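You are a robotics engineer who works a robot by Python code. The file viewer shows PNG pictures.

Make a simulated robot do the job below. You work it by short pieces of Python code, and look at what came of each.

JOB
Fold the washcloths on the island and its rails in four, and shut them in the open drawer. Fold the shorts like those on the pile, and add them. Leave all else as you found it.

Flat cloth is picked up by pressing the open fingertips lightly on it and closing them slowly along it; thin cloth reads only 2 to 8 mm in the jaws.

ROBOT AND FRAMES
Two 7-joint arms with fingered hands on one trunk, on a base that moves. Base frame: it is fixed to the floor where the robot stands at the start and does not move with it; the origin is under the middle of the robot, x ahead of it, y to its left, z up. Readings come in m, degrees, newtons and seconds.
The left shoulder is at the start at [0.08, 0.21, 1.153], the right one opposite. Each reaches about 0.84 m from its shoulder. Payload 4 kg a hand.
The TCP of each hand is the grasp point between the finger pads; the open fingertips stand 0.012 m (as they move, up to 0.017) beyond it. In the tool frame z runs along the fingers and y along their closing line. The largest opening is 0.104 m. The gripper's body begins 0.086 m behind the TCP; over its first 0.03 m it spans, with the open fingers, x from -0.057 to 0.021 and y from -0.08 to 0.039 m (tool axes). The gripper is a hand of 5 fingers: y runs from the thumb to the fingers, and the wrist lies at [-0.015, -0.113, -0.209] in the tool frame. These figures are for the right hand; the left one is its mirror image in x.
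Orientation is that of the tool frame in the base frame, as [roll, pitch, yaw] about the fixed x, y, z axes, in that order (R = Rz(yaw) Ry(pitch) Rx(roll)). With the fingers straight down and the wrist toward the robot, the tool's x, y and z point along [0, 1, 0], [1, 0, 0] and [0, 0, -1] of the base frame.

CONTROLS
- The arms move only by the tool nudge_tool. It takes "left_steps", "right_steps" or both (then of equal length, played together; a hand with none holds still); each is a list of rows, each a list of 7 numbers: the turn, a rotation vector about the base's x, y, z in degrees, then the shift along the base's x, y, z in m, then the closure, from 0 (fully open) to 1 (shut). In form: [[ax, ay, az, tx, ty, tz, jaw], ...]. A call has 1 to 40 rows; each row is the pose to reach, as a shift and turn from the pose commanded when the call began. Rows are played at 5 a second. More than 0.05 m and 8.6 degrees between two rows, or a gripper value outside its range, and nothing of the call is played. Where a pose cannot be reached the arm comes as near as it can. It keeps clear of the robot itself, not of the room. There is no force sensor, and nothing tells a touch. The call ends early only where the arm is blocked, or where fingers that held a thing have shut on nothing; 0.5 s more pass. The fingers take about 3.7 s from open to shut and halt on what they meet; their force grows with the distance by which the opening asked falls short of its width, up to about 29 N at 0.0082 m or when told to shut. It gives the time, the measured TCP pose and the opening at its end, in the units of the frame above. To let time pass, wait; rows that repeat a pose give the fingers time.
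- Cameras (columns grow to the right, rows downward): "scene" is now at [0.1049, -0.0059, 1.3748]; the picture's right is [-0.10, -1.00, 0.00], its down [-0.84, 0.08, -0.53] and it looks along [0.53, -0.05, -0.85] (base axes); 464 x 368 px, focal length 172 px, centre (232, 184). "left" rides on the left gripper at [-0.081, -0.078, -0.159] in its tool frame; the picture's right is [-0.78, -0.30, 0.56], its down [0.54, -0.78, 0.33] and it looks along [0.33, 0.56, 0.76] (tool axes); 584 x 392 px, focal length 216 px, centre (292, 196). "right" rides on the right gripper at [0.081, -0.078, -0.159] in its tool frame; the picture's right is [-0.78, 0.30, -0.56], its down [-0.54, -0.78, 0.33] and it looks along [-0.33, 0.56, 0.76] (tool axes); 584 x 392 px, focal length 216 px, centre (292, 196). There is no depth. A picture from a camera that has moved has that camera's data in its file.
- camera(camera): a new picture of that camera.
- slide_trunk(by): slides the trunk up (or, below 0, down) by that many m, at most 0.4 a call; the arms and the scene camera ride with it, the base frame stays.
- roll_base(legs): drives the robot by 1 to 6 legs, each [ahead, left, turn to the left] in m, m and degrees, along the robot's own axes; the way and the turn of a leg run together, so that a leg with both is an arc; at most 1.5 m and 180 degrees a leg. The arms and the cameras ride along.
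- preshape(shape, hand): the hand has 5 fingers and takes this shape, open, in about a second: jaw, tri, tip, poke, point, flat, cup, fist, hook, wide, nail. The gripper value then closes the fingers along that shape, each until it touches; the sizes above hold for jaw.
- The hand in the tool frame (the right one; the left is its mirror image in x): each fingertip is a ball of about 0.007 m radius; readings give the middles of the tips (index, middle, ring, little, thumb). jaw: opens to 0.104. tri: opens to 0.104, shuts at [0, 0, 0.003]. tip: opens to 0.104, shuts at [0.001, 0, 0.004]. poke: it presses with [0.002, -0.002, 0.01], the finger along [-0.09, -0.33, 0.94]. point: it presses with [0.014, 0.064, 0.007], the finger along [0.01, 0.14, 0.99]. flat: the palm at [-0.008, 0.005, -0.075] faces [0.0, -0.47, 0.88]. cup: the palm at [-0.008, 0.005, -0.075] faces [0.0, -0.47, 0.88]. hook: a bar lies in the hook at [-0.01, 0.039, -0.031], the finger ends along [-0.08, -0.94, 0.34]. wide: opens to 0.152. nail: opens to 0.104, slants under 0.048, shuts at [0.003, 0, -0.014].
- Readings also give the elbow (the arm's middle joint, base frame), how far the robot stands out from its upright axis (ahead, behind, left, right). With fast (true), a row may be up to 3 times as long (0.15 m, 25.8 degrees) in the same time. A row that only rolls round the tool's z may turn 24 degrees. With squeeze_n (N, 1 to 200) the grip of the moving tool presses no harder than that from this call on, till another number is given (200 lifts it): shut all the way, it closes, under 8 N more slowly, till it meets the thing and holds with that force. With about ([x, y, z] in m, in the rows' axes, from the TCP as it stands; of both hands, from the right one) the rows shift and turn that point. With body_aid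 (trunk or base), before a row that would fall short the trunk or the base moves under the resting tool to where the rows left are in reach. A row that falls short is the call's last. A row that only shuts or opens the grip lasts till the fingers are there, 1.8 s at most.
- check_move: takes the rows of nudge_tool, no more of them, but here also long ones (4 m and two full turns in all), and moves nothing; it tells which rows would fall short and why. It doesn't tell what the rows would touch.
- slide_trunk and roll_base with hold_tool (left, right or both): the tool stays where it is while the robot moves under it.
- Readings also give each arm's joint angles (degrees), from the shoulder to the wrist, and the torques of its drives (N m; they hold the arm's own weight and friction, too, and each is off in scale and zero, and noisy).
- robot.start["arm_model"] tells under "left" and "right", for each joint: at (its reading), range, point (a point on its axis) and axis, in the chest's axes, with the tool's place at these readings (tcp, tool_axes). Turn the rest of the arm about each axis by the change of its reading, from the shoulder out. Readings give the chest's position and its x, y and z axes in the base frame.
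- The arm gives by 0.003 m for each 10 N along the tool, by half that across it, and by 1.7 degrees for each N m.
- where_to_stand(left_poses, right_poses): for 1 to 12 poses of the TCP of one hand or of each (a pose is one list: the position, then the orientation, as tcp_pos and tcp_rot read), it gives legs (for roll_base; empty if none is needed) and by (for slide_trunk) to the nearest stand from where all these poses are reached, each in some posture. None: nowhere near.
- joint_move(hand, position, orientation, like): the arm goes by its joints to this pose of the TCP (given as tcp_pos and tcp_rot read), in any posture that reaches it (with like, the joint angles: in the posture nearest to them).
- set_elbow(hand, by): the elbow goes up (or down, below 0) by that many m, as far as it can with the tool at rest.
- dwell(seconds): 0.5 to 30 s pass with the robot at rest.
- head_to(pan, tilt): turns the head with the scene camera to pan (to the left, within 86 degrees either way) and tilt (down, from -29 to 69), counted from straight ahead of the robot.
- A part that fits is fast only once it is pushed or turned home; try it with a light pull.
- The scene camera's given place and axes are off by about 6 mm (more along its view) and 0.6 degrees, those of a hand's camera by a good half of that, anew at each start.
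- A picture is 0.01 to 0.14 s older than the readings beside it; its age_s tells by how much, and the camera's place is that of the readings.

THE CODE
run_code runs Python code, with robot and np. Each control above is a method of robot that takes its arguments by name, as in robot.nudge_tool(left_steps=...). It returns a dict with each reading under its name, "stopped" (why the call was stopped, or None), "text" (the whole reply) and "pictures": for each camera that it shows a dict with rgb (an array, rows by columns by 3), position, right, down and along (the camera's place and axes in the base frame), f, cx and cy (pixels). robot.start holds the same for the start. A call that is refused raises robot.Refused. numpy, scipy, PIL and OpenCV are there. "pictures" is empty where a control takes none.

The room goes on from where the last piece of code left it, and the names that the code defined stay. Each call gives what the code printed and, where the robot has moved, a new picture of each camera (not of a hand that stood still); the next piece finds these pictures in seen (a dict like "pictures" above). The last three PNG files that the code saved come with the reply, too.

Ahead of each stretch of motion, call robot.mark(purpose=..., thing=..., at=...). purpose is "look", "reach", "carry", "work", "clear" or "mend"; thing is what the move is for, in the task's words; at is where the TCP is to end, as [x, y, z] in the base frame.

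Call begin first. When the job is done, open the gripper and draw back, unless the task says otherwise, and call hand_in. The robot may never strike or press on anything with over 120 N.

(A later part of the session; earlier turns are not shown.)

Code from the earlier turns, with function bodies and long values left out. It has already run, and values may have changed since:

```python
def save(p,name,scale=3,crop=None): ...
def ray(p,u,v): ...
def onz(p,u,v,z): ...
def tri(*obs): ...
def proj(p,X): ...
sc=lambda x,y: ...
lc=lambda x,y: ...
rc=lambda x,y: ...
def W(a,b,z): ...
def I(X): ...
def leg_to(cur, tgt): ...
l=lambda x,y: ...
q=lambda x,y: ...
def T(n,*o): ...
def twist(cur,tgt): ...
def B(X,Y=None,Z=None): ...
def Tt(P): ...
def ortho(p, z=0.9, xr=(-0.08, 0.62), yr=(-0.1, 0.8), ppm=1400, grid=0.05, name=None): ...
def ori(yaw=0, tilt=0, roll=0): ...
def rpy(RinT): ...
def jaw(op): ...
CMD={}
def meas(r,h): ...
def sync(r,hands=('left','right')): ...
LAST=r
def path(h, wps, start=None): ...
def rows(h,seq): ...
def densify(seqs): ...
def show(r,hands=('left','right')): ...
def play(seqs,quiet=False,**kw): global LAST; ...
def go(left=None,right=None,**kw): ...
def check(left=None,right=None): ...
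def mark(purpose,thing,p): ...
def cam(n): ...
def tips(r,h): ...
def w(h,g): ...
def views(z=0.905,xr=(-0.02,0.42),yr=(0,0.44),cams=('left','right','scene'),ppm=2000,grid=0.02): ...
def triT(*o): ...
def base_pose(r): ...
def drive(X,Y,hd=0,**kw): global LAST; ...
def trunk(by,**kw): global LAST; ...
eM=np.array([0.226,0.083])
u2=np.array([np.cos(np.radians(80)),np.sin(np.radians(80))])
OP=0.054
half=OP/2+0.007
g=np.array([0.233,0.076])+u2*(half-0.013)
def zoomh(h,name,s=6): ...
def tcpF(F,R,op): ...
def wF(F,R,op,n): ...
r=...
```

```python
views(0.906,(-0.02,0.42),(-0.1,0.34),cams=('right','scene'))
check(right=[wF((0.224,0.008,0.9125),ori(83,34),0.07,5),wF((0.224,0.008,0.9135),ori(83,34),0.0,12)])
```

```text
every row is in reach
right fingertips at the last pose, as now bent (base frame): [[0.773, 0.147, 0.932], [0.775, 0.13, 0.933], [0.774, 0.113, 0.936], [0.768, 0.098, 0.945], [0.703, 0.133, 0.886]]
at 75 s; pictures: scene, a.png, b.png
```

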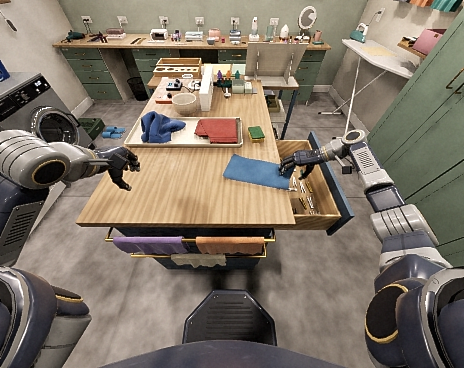

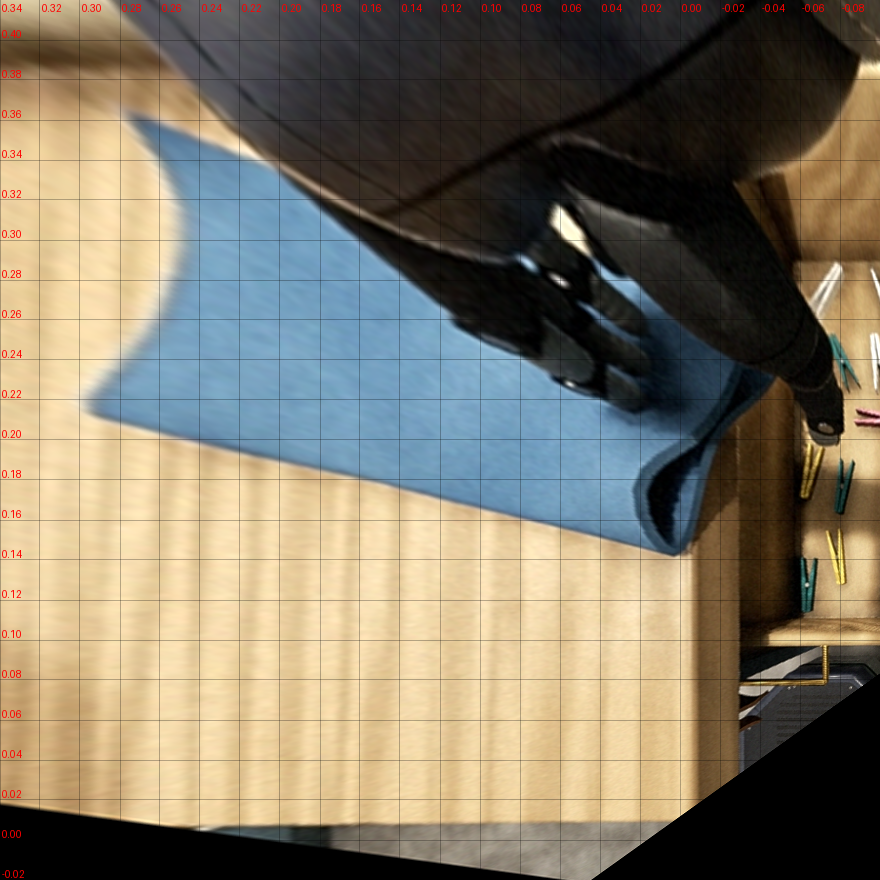

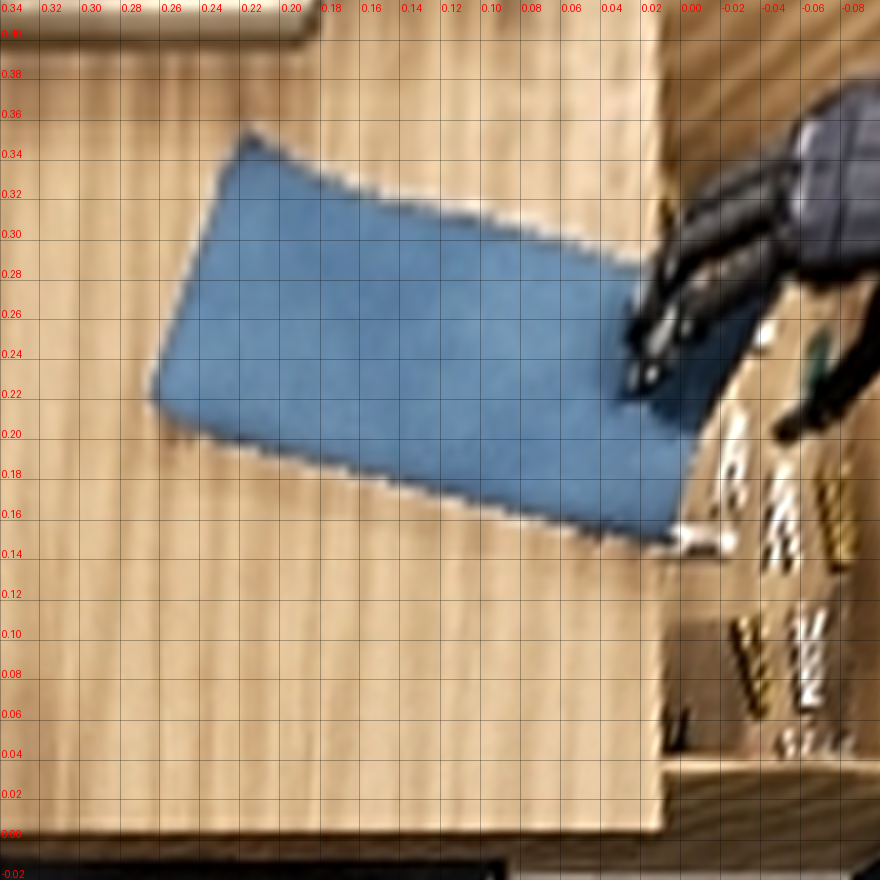

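```python
mark('work','blue washcloth, pinch both layers at the edge',[0.222,-0.003,0.91])
r=go(right=[wF((0.223,0.006,0.9125),ori(78,34),0.07,5),wF((0.223,0.006,0.9135),ori(78,34),0.03,7),wF((0.223,0.006,0.917),ori(78,32),0.0,6),(None,None,None,2)],squeeze_n=12)
print(tips(r,'right'))
save(cam('right'),'a.png',5,(150,120,400,340)); save(cam('scene'),'b.png',10,(200,120,330,220))
```

```text
right T [ 0.2217 -0.0024  0.9171] err mm [ 0.3 -0.5  0.4] rot err [ 0.3 -0.3 -0.1] open 0.0 q [ 41.  57. -51.  39. 110. -88. -95.] elbow [-0.11 -0.16  1.05]
[[ 0.2186  0.0091  0.918 ]
 [ 0.2344  0.0029  0.9154]
 [ 0.2496 -0.0083  0.9173]
 [ 0.2613 -0.0152  0.9284]
 [ 0.2209 -0.0102  0.9057]]
at 80 s; pictures: scene, right, a.png, b.png
```

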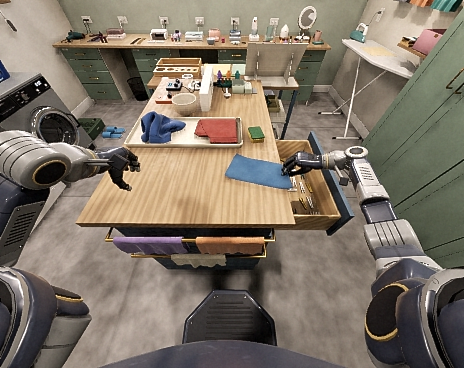

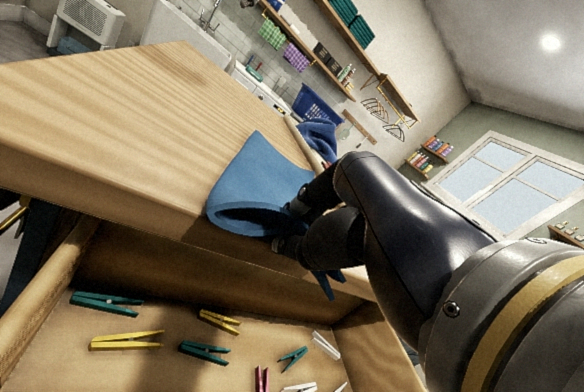

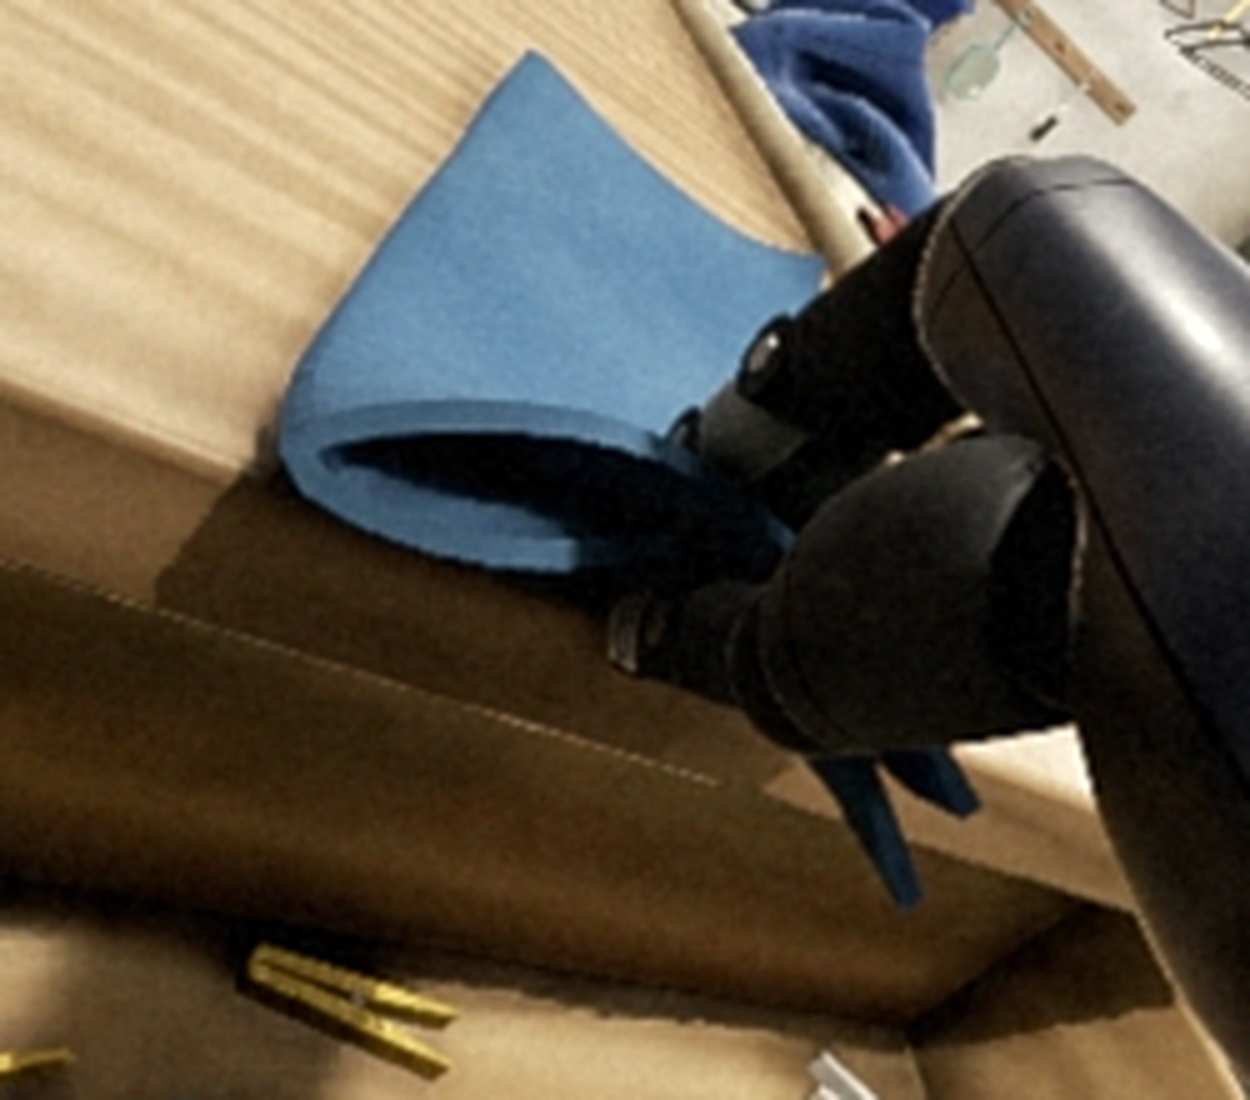

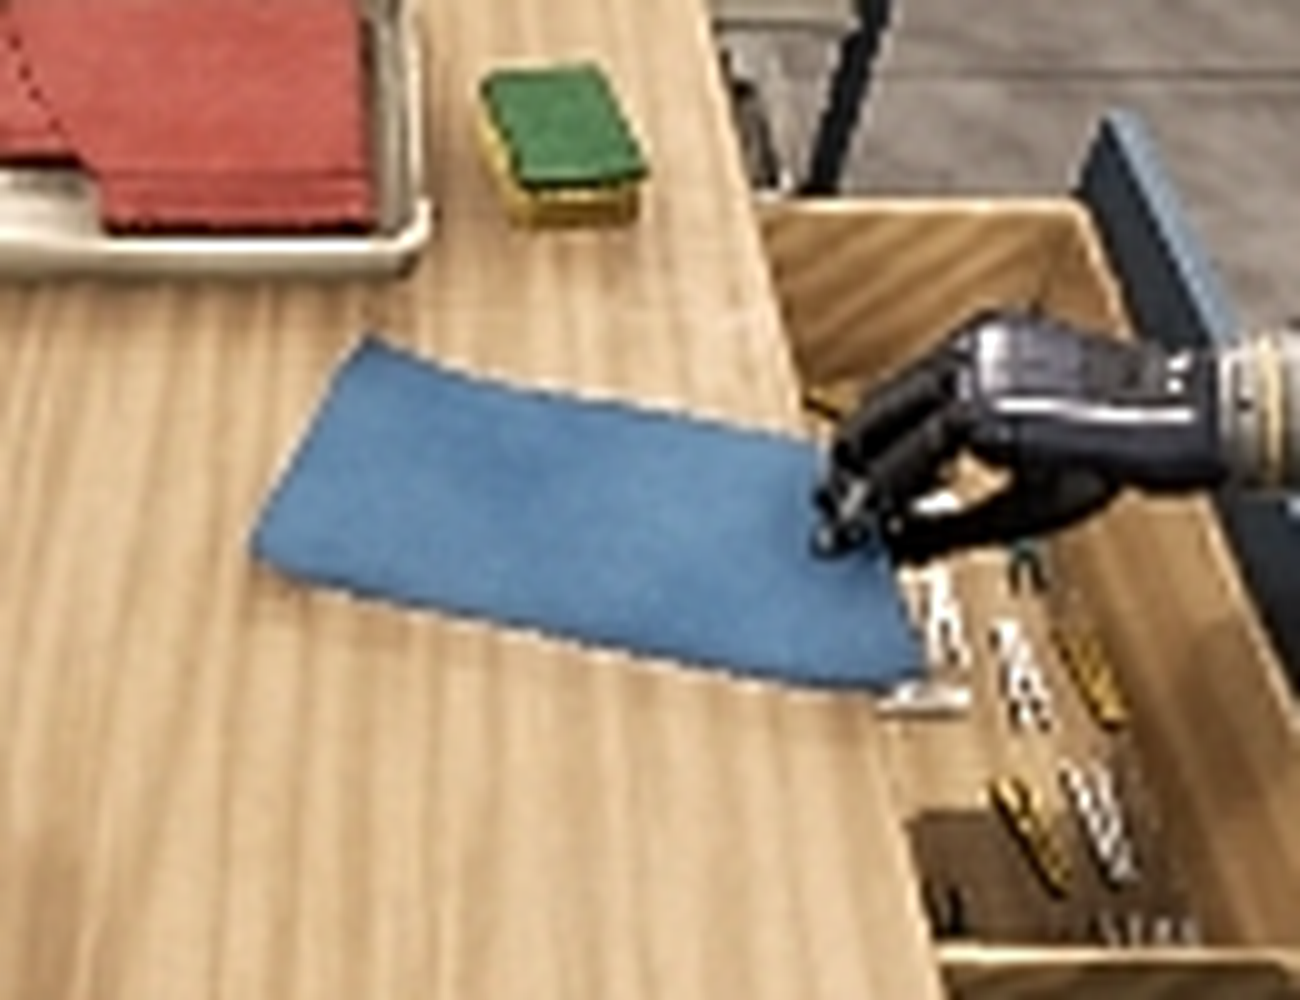

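```python
mark('work','blue washcloth, second fold',[0.266,0.195,0.935])
r=go(right=[((0.226,0.012,0.96),ori(77,25),1.0,5),((0.234,0.05,0.995),ori(76,12),1.0,4),((0.245,0.10,1.003),ori(76,0),1.0,4),((0.255,0.145,0.985),ori(76,-8),1.0,4),((0.262,0.175,0.958),ori(76,-12),1.0,4)])
print(tips(r,'right'))
views(0.906,(-0.02,0.42),(-0.04,0.40),cams=('left','scene'))
save(cam('right'),'c.png',5,(150,120,400,340))
```

```text
right T [0.2628 0.1752 0.9575] err mm [ 0.8  0.2 -0.5] rot err [ 0.  -0.2  0. ] open 0.0 q [ 11.  79. -71.  42.  86. -77. -48.] elbow [ 0.01 -0.06  1.16]
[[0.2577 0.182  0.9506]
 [0.2751 0.1765 0.9516]
 [0.2905 0.1684 0.9576]
 [0.3041 0.1698 0.9686]
 [0.261  0.1636 0.9555]]
at 85 s; pictures: scene, right, a.png, b.png, c.png
```

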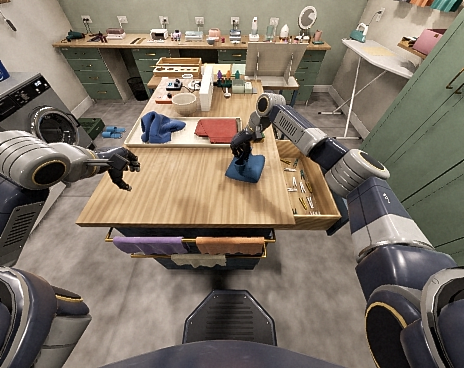

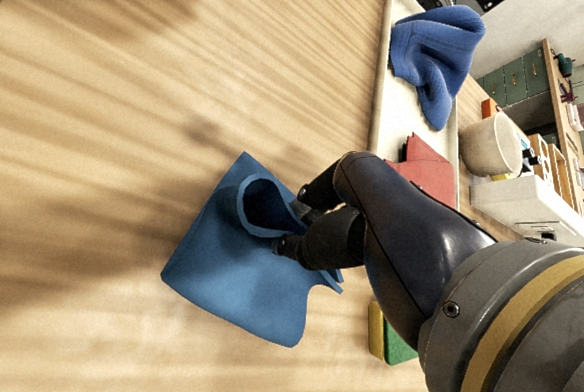

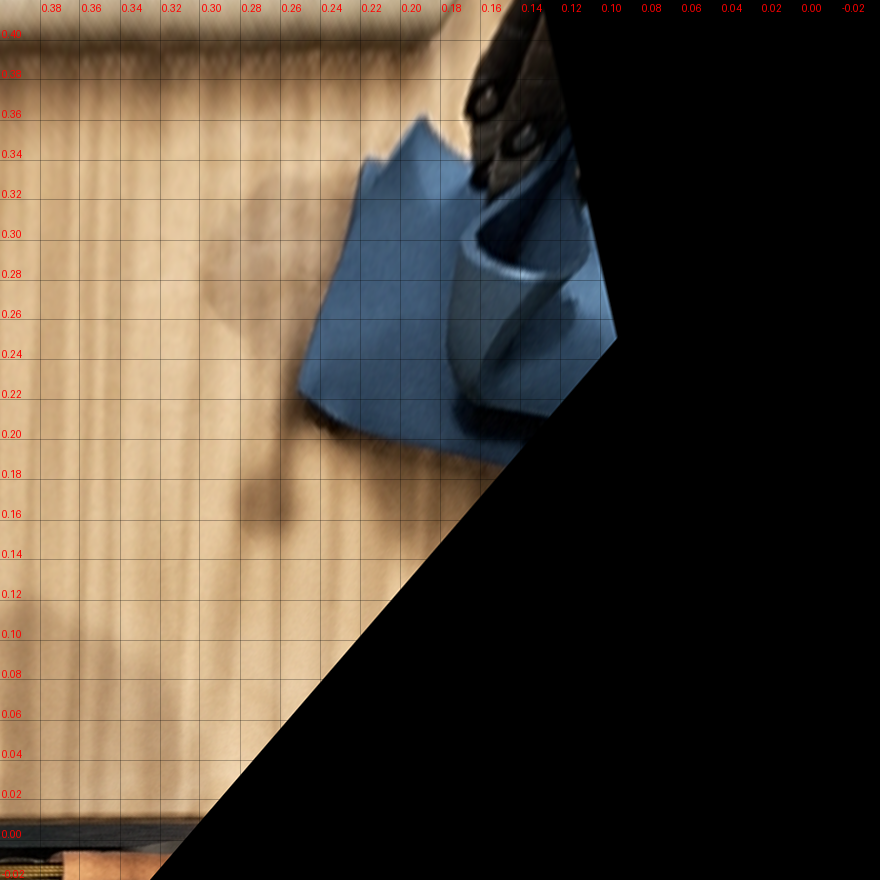

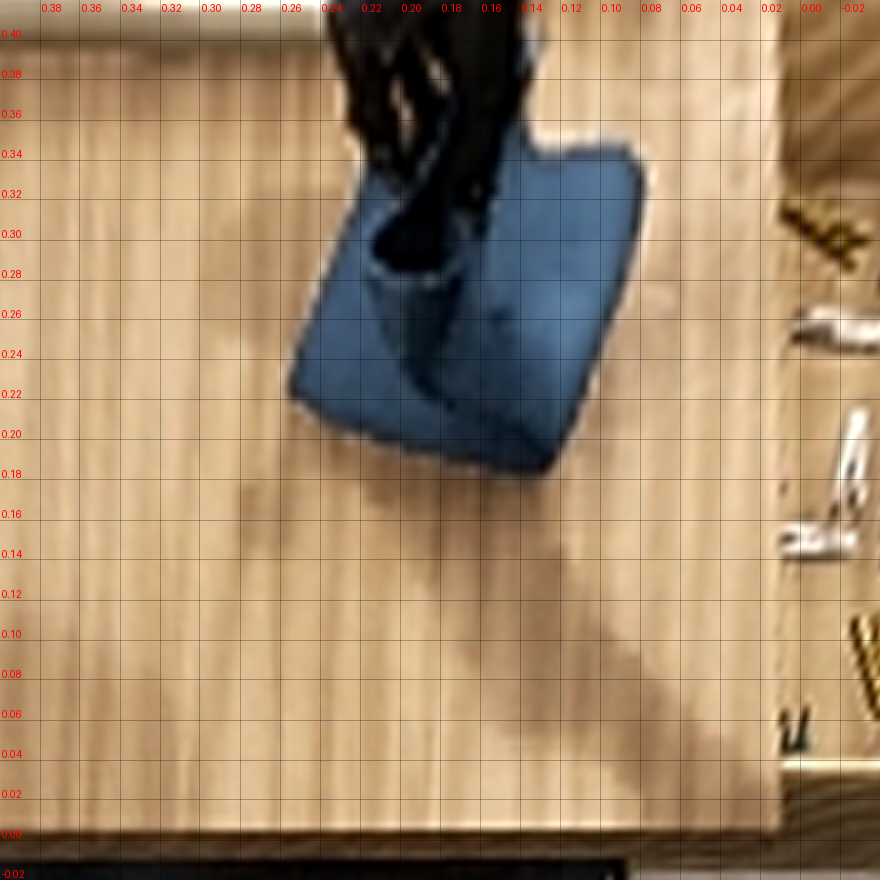

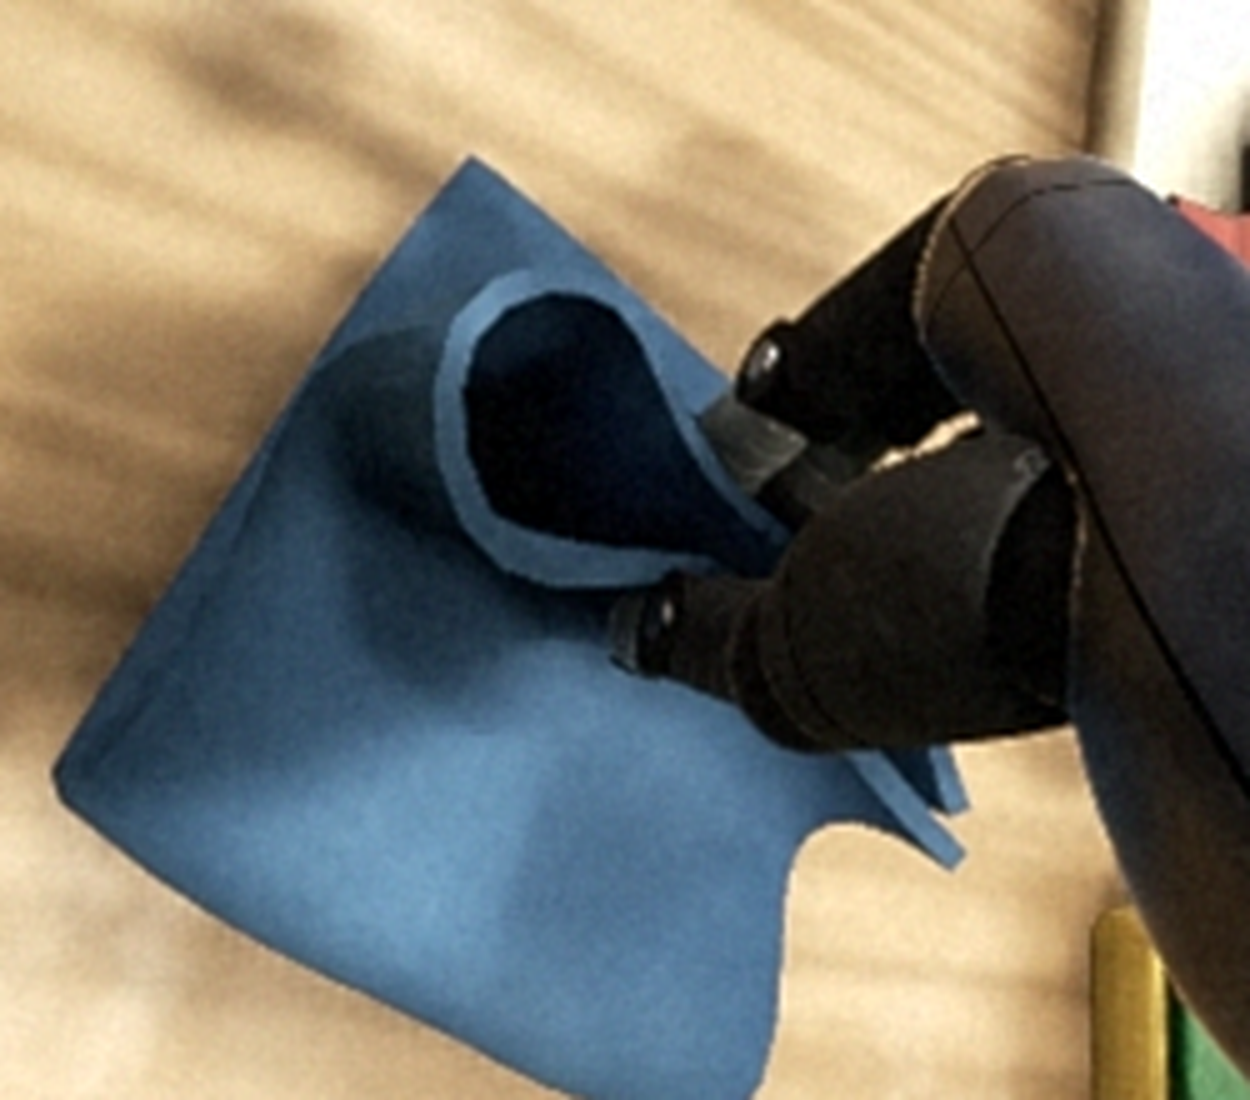

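```python
r=go(right=[((0.267,0.195,0.938),ori(76,-16),1.0,5),((0.272,0.214,0.936),ori(76,-10),jaw(0.05),9),((0.277,0.235,0.94),ori(76,0),jaw(0.055),4),((0.27,0.225,0.99),ori(76,5),None,4),((0.235,0.10,1.0),ori(76,10),None,6)])
views(0.91,(-0.02,0.42),(-0.04,0.40),cams=('left','scene'))
save(cam('right'),'c.png',4,(120,40,420,340))
```

```text
right T [0.2348 0.0991 0.9996] err mm [-0.2 -0.9 -0.4] rot err [-0.1  0.2 -0.2] open 0.0535 q [ 34.  69. -61.  62.  96. -77. -57.] elbow [-0.06 -0.15  1.11]
at 91 s; pictures: scene, right, a.png, b.png, c.png
```

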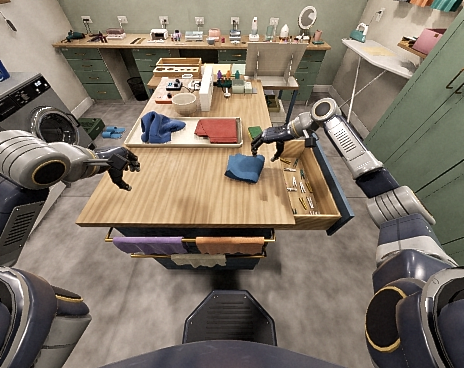

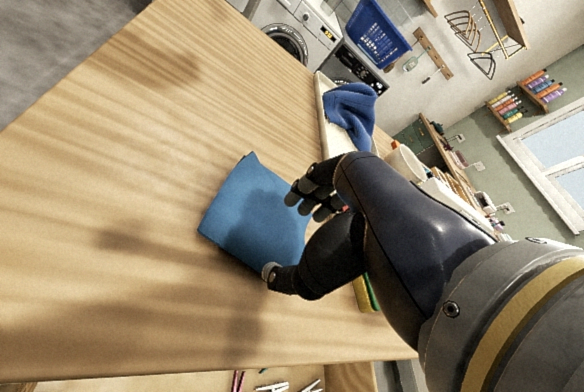

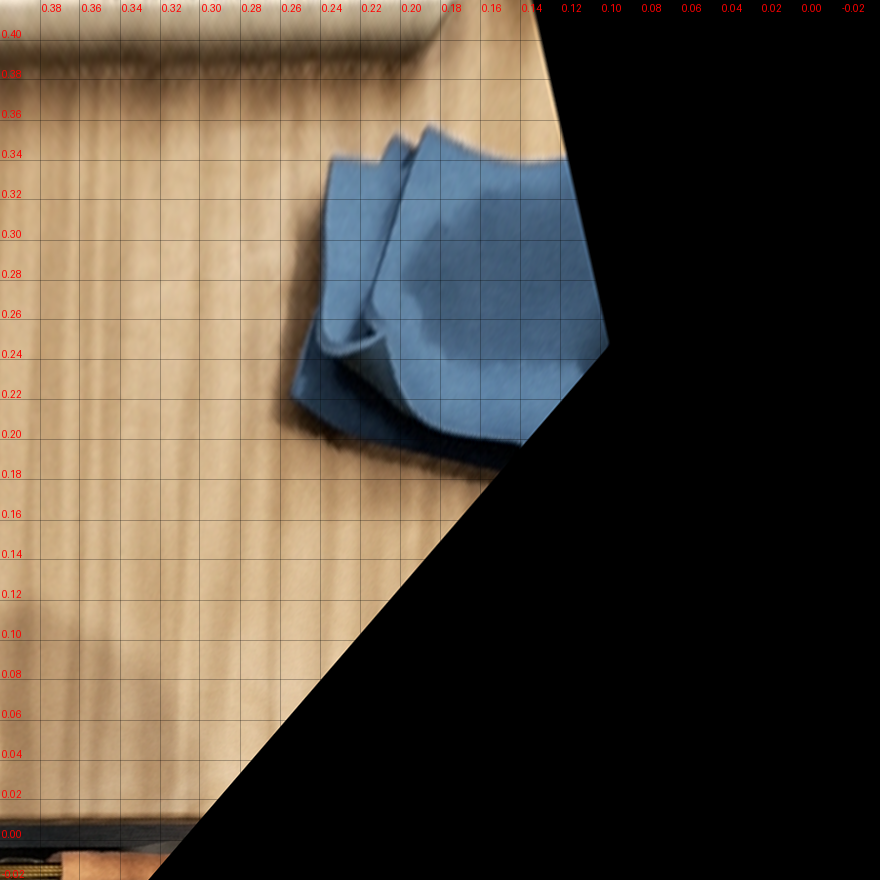

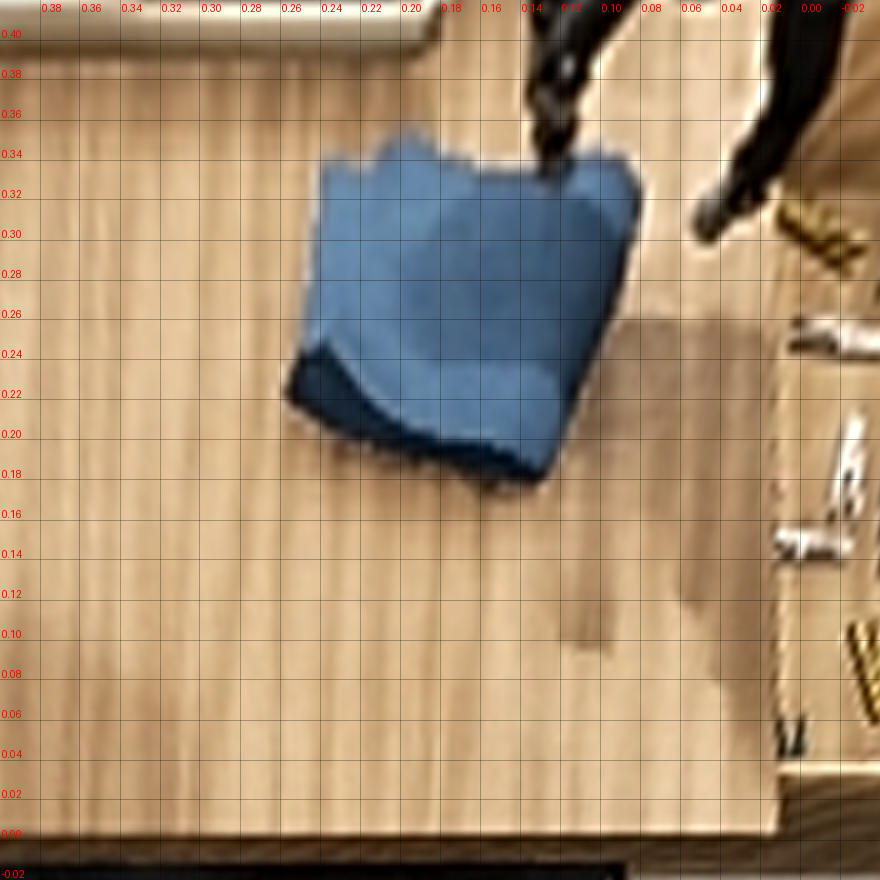

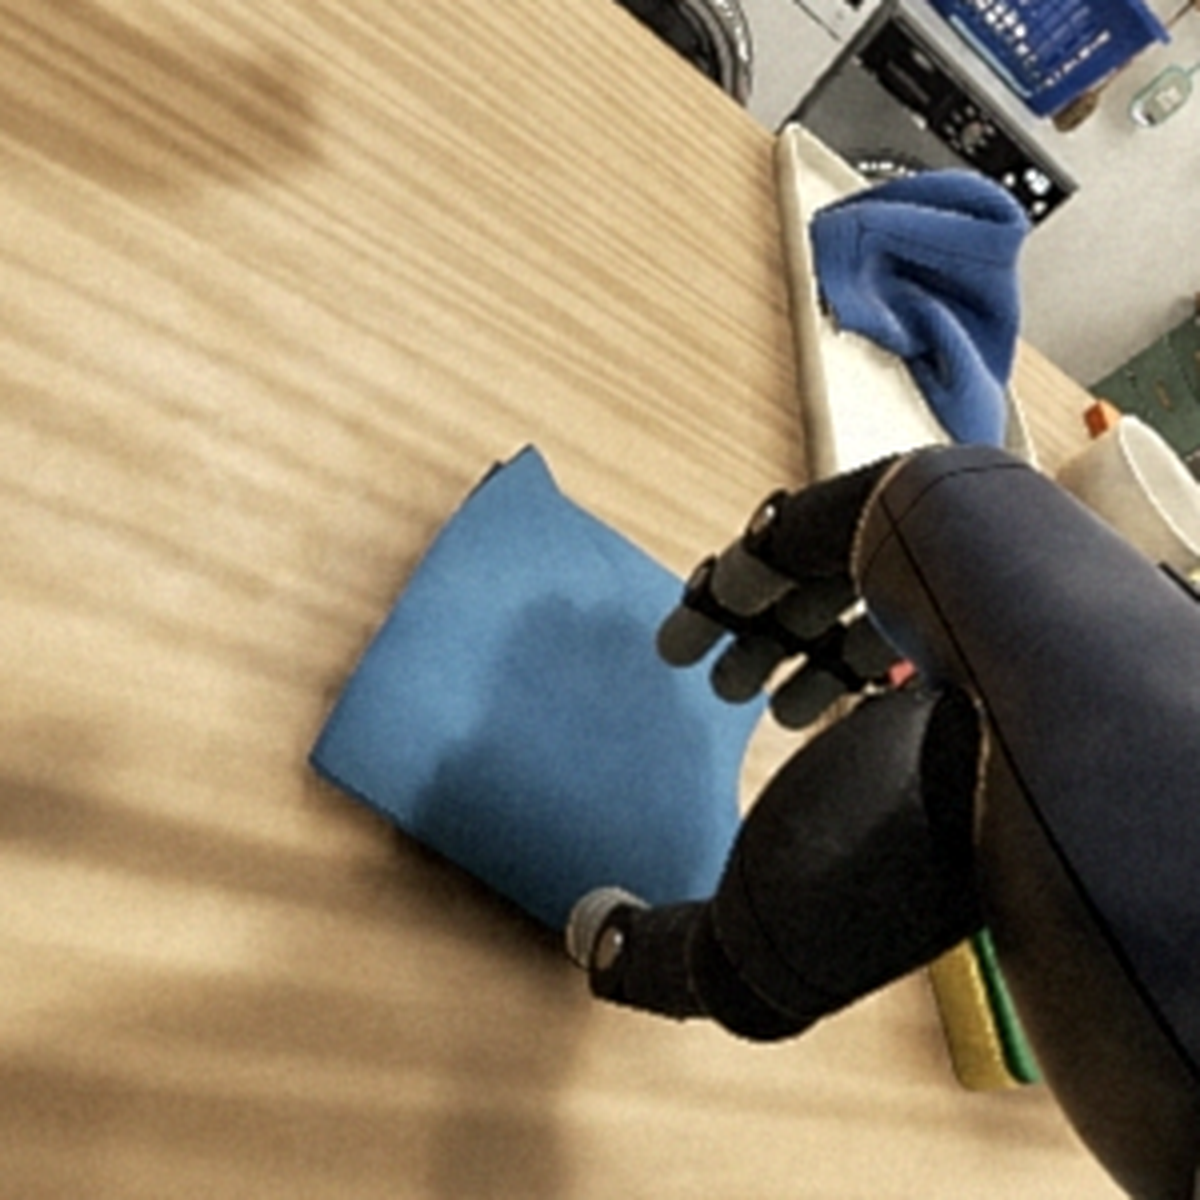

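```python
Lc,Rc,Sc=cam('left'),cam('right'),cam('scene')
def uo(p,X,Y,z):  # a point picked in an ortho view -> observation
    u,v=proj(p,B(X,Y,z)); return (p,u,v)
print('curl tip',triT((Rc,120+530/4,40+445/4),uo(Sc,0.247,0.24,0.91),uo(Lc,0.243,0.232,0.91)))
print('spine near',triT((Rc,120+312/4,40+762/4),uo(Sc,0.18,0.13,0.91)))
print('far top corner',triT(uo(Sc,0.352,0.197,0.91),uo(Lc,0.357,0.186,0.91)))
print('far 3rd corner',triT(uo(Sc,0.34,0.238,0.91),uo(Lc,0.341,0.235,0.91)))
save(Lc,'a.png',8,(350,20,510,170)); save(Sc,'b.png',14,(210,140,280,200)); ortho(Rc,0.905,(0.1,0.42),(0,0.32),2500,0.02,'c.png')
```

```text
curl tip (array([0.217, 0.244, 0.938]), [0.0046, 0.0061, 0.0052])
spine near (array([0.179, 0.127, 0.906]), [0.0039, 0.0039])
far top corner (array([0.337, 0.198, 0.925]), [0.001, 0.001])
far 3rd corner (array([0.335, 0.238, 0.915]), [0.0001, 0.0001])
at 91 s; pictures: a.png, b.png, c.png
```

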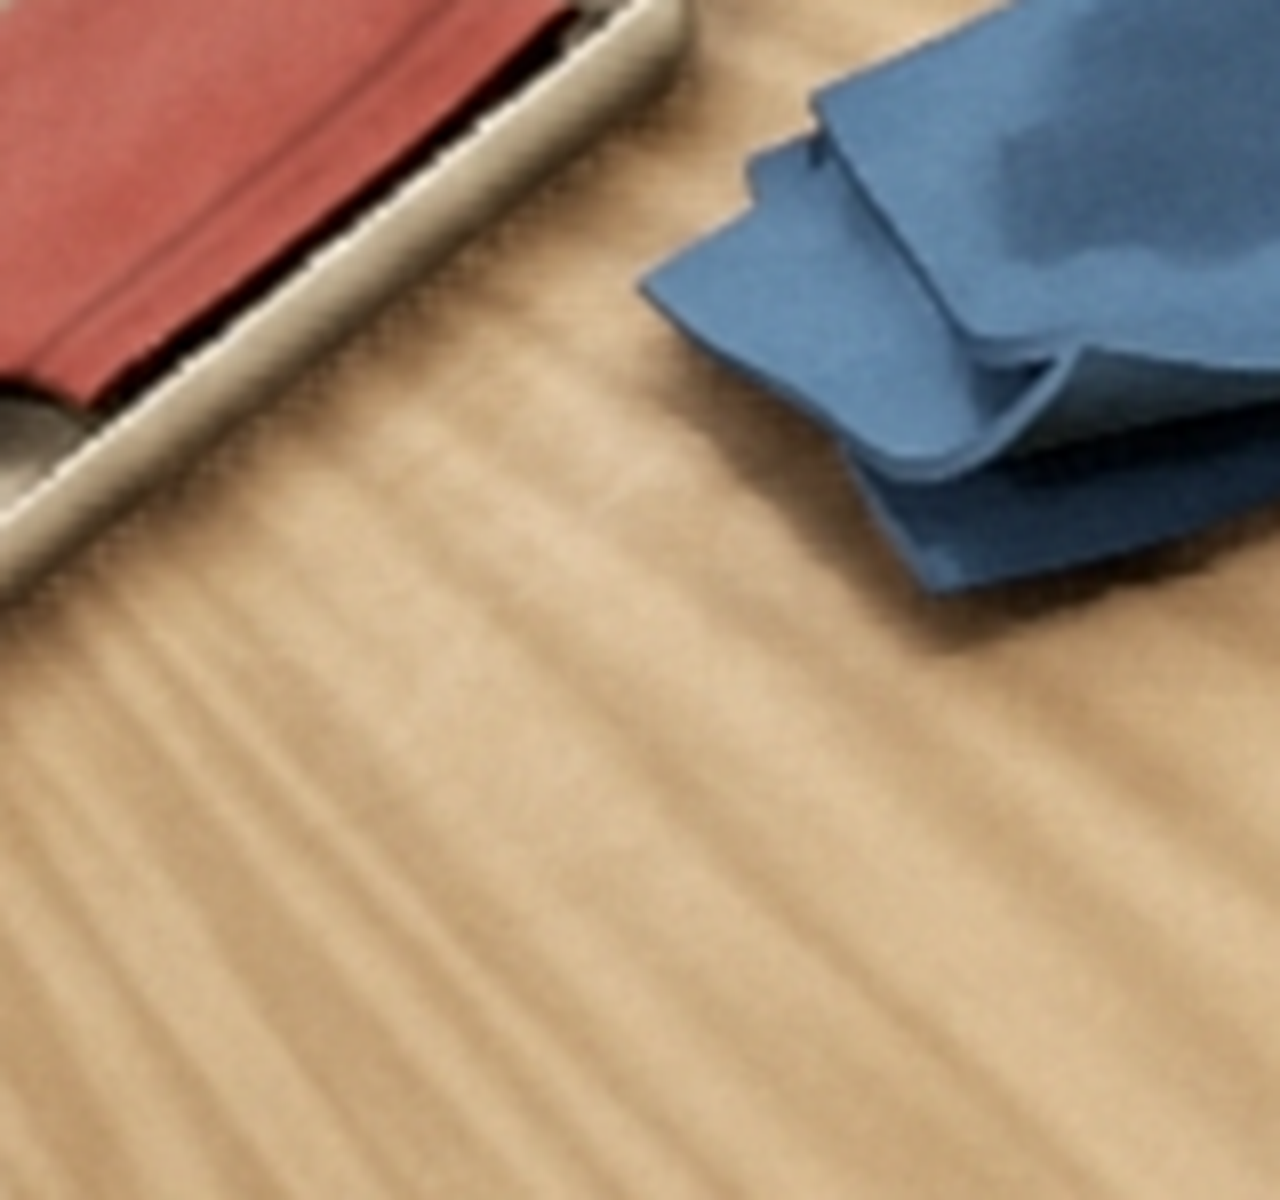

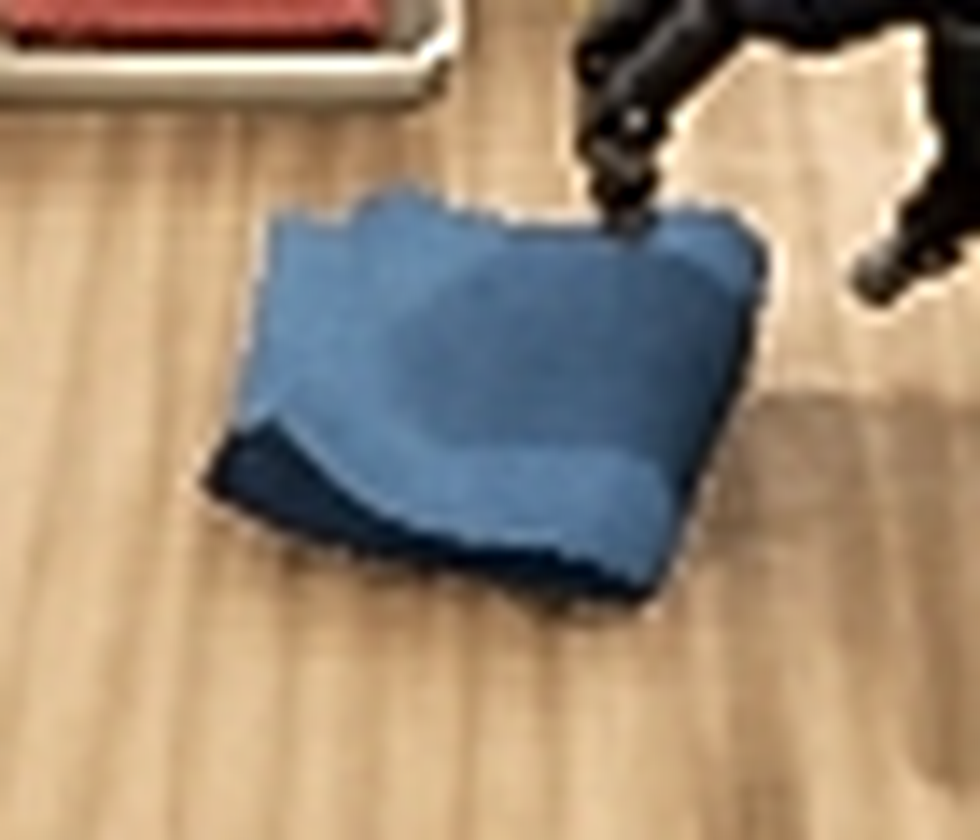

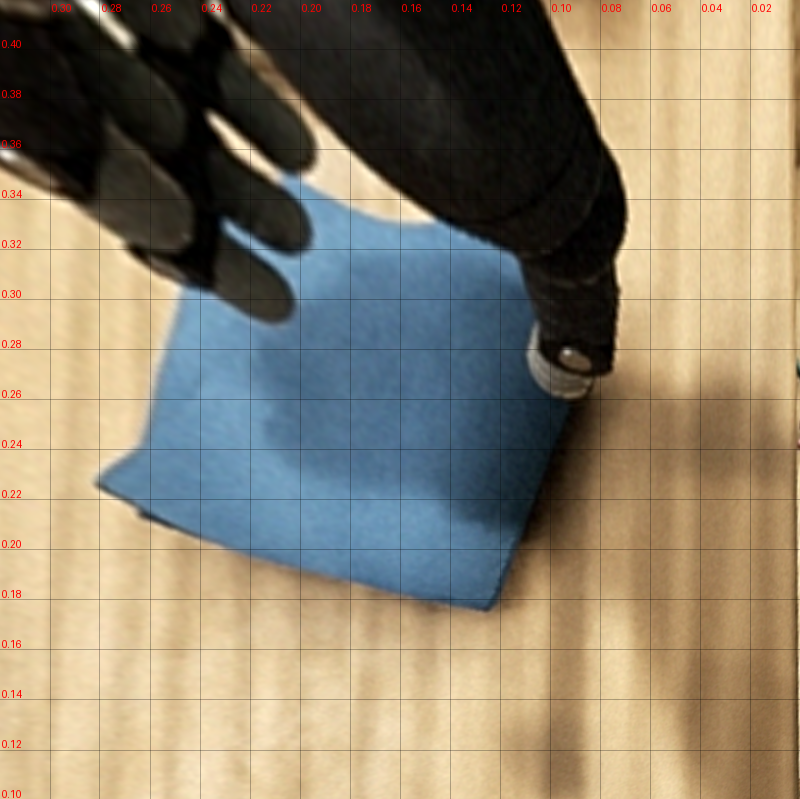

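```python
u4=np.array([np.cos(np.radians(71)),np.sin(np.radians(71))])
sp=np.array([0.237,0.099]); F=sp+u4*0.055
mark('reach','blue washcloth, spine of the packet',[*(F-u4*0.012),0.918])
r=go(right=[wF((*F,0.96),ori(71,13),0.056,5),wF((*F,0.9205),ori(71,13),0.056,5)])
print(tips(r,'right'))
r=go(right=[wF((*F,0.9205),ori(71,17),0.040,4),wF((*F,0.9215),ori(71,24),0.024,5)])
print(tips(r,'right'))
save(cam('right'),'a.png',5,(150,120,400,340)); save(cam('scene'),'b.png',10,(200,120,330,220))
```

```text
right T [0.244  0.1174 0.9202] err mm [ 0.5 -0.5  3.7] rot err [ 0.2 -0.1 -0. ] open 0.055 q [ 33.  60. -63.  59.  93. -66. -62.] elbow [-0.08 -0.14  1.06]
[[0.2494 0.1512 0.9241]
 [0.266  0.1473 0.9238]
 [0.2809 0.1406 0.9279]
 [0.2958 0.1353 0.9402]
 [0.2325 0.0861 0.9094]]
right T [0.2499 0.1311 0.9204] err mm [ 1.2 -2.   3. ] rot err [-0.1 -0.3 -0.3] open 0.025 q [ 33.  54. -57.  57.  99. -64. -71.] elbow [-0.09 -0.13  1.04]
[[0.2502 0.151  0.9255]
 [0.2659 0.1437 0.9256]
 [0.2818 0.1368 0.9261]
 [0.2946 0.1279 0.9389]
 [0.2459 0.1205 0.9147]]
at 96 s; pictures: scene, right, a.png, b.png
```

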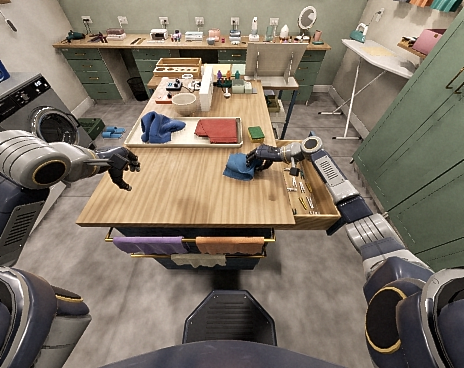

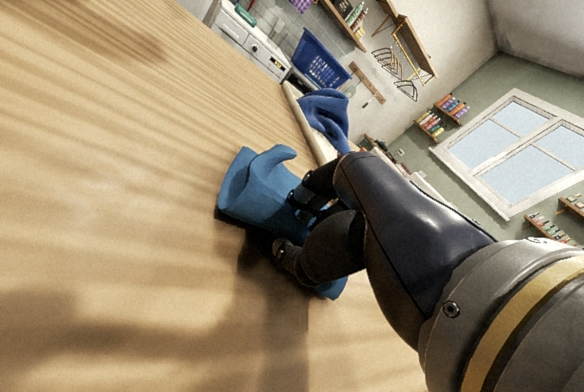

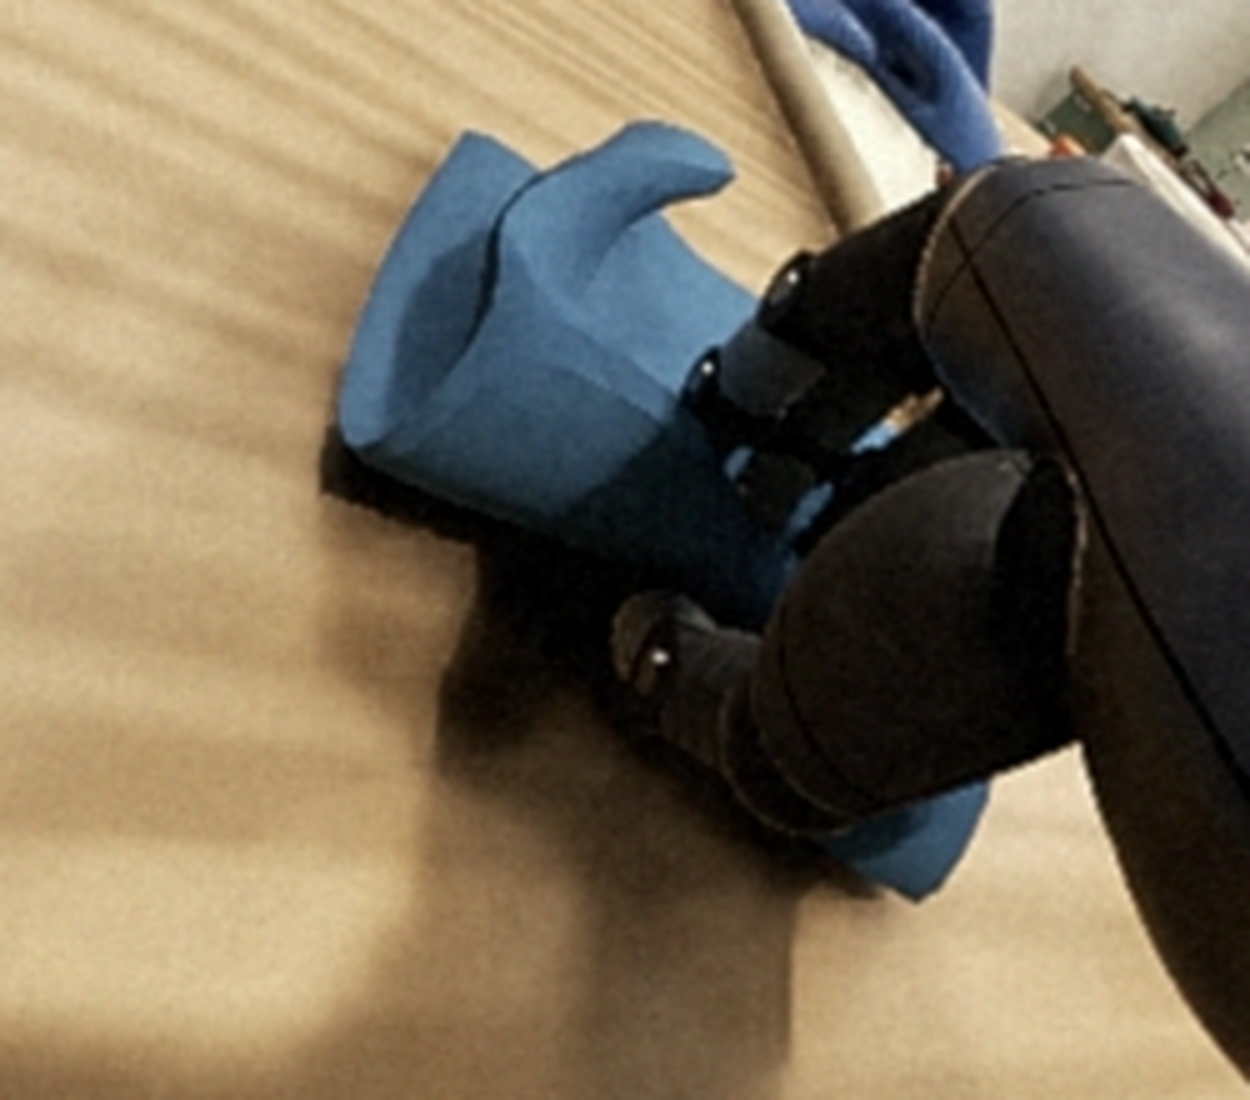

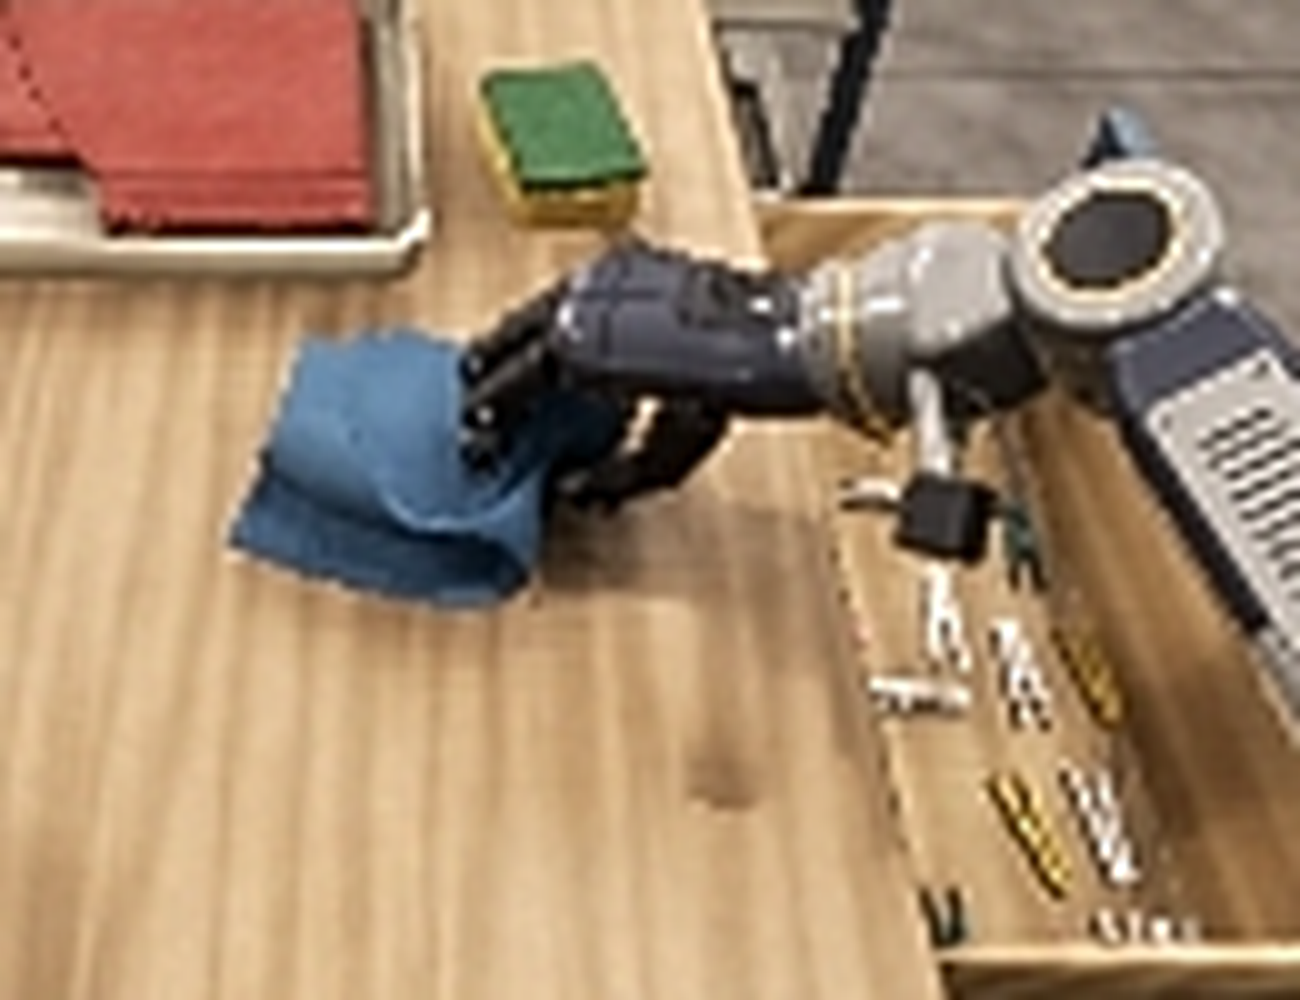

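```python
r=go(right=[wF((*F,0.925),ori(71,26),0.006,4),(None,None,1.0,3)],squeeze_n=12)
print(tips(r,'right'))
mark('carry','blue washcloth to the drawer',[0.36,-0.125,0.74])
p=CMD['right'][0]
r=go(right=[((p[0]+0.005,p[1]+0.02,0.97),ori(71,24),1.0,5),((0.26,0.13,1.03),ori(65,20),1.0,5)])
print(tips(r,'right'))
save(cam('right'),'a.png',4,(120,80,420,360)); save(cam('scene'),'b.png',10,(200,100,330,200)); save(cam('left'),'c.png',5,(330,0,584,200))
```

```text
right T [0.2521 0.1389 0.9267] err mm [ 0.7 -2.   2.5] rot err [ 0.1 -0.3  0. ] open 0.0195 q [ 32.  54. -56.  57. 100. -64. -72.] elbow [-0.09 -0.12  1.03]
[[0.2513 0.1558 0.9295]
 [0.2674 0.1487 0.9309]
 [0.282  0.1415 0.9317]
 [0.2945 0.1313 0.9433]
 [0.2508 0.1316 0.9224]]
right T [0.2601 0.1295 1.0293] err mm [ 0.1 -0.5 -0.7] rot err [-0.1  0.  -0. ] open 0.0165 q [ 35.  66. -59.  67.  95. -65. -48.] elbow [-0.07 -0.15  1.09]
[[0.2616 0.1456 1.0304]
 [0.2762 0.1377 1.0314]
 [0.2912 0.1284 1.0327]
 [0.3024 0.119  1.0449]
 [0.2581 0.1206 1.0249]]
at 101 s; pictures: scene, right, a.png, b.png, c.png
```

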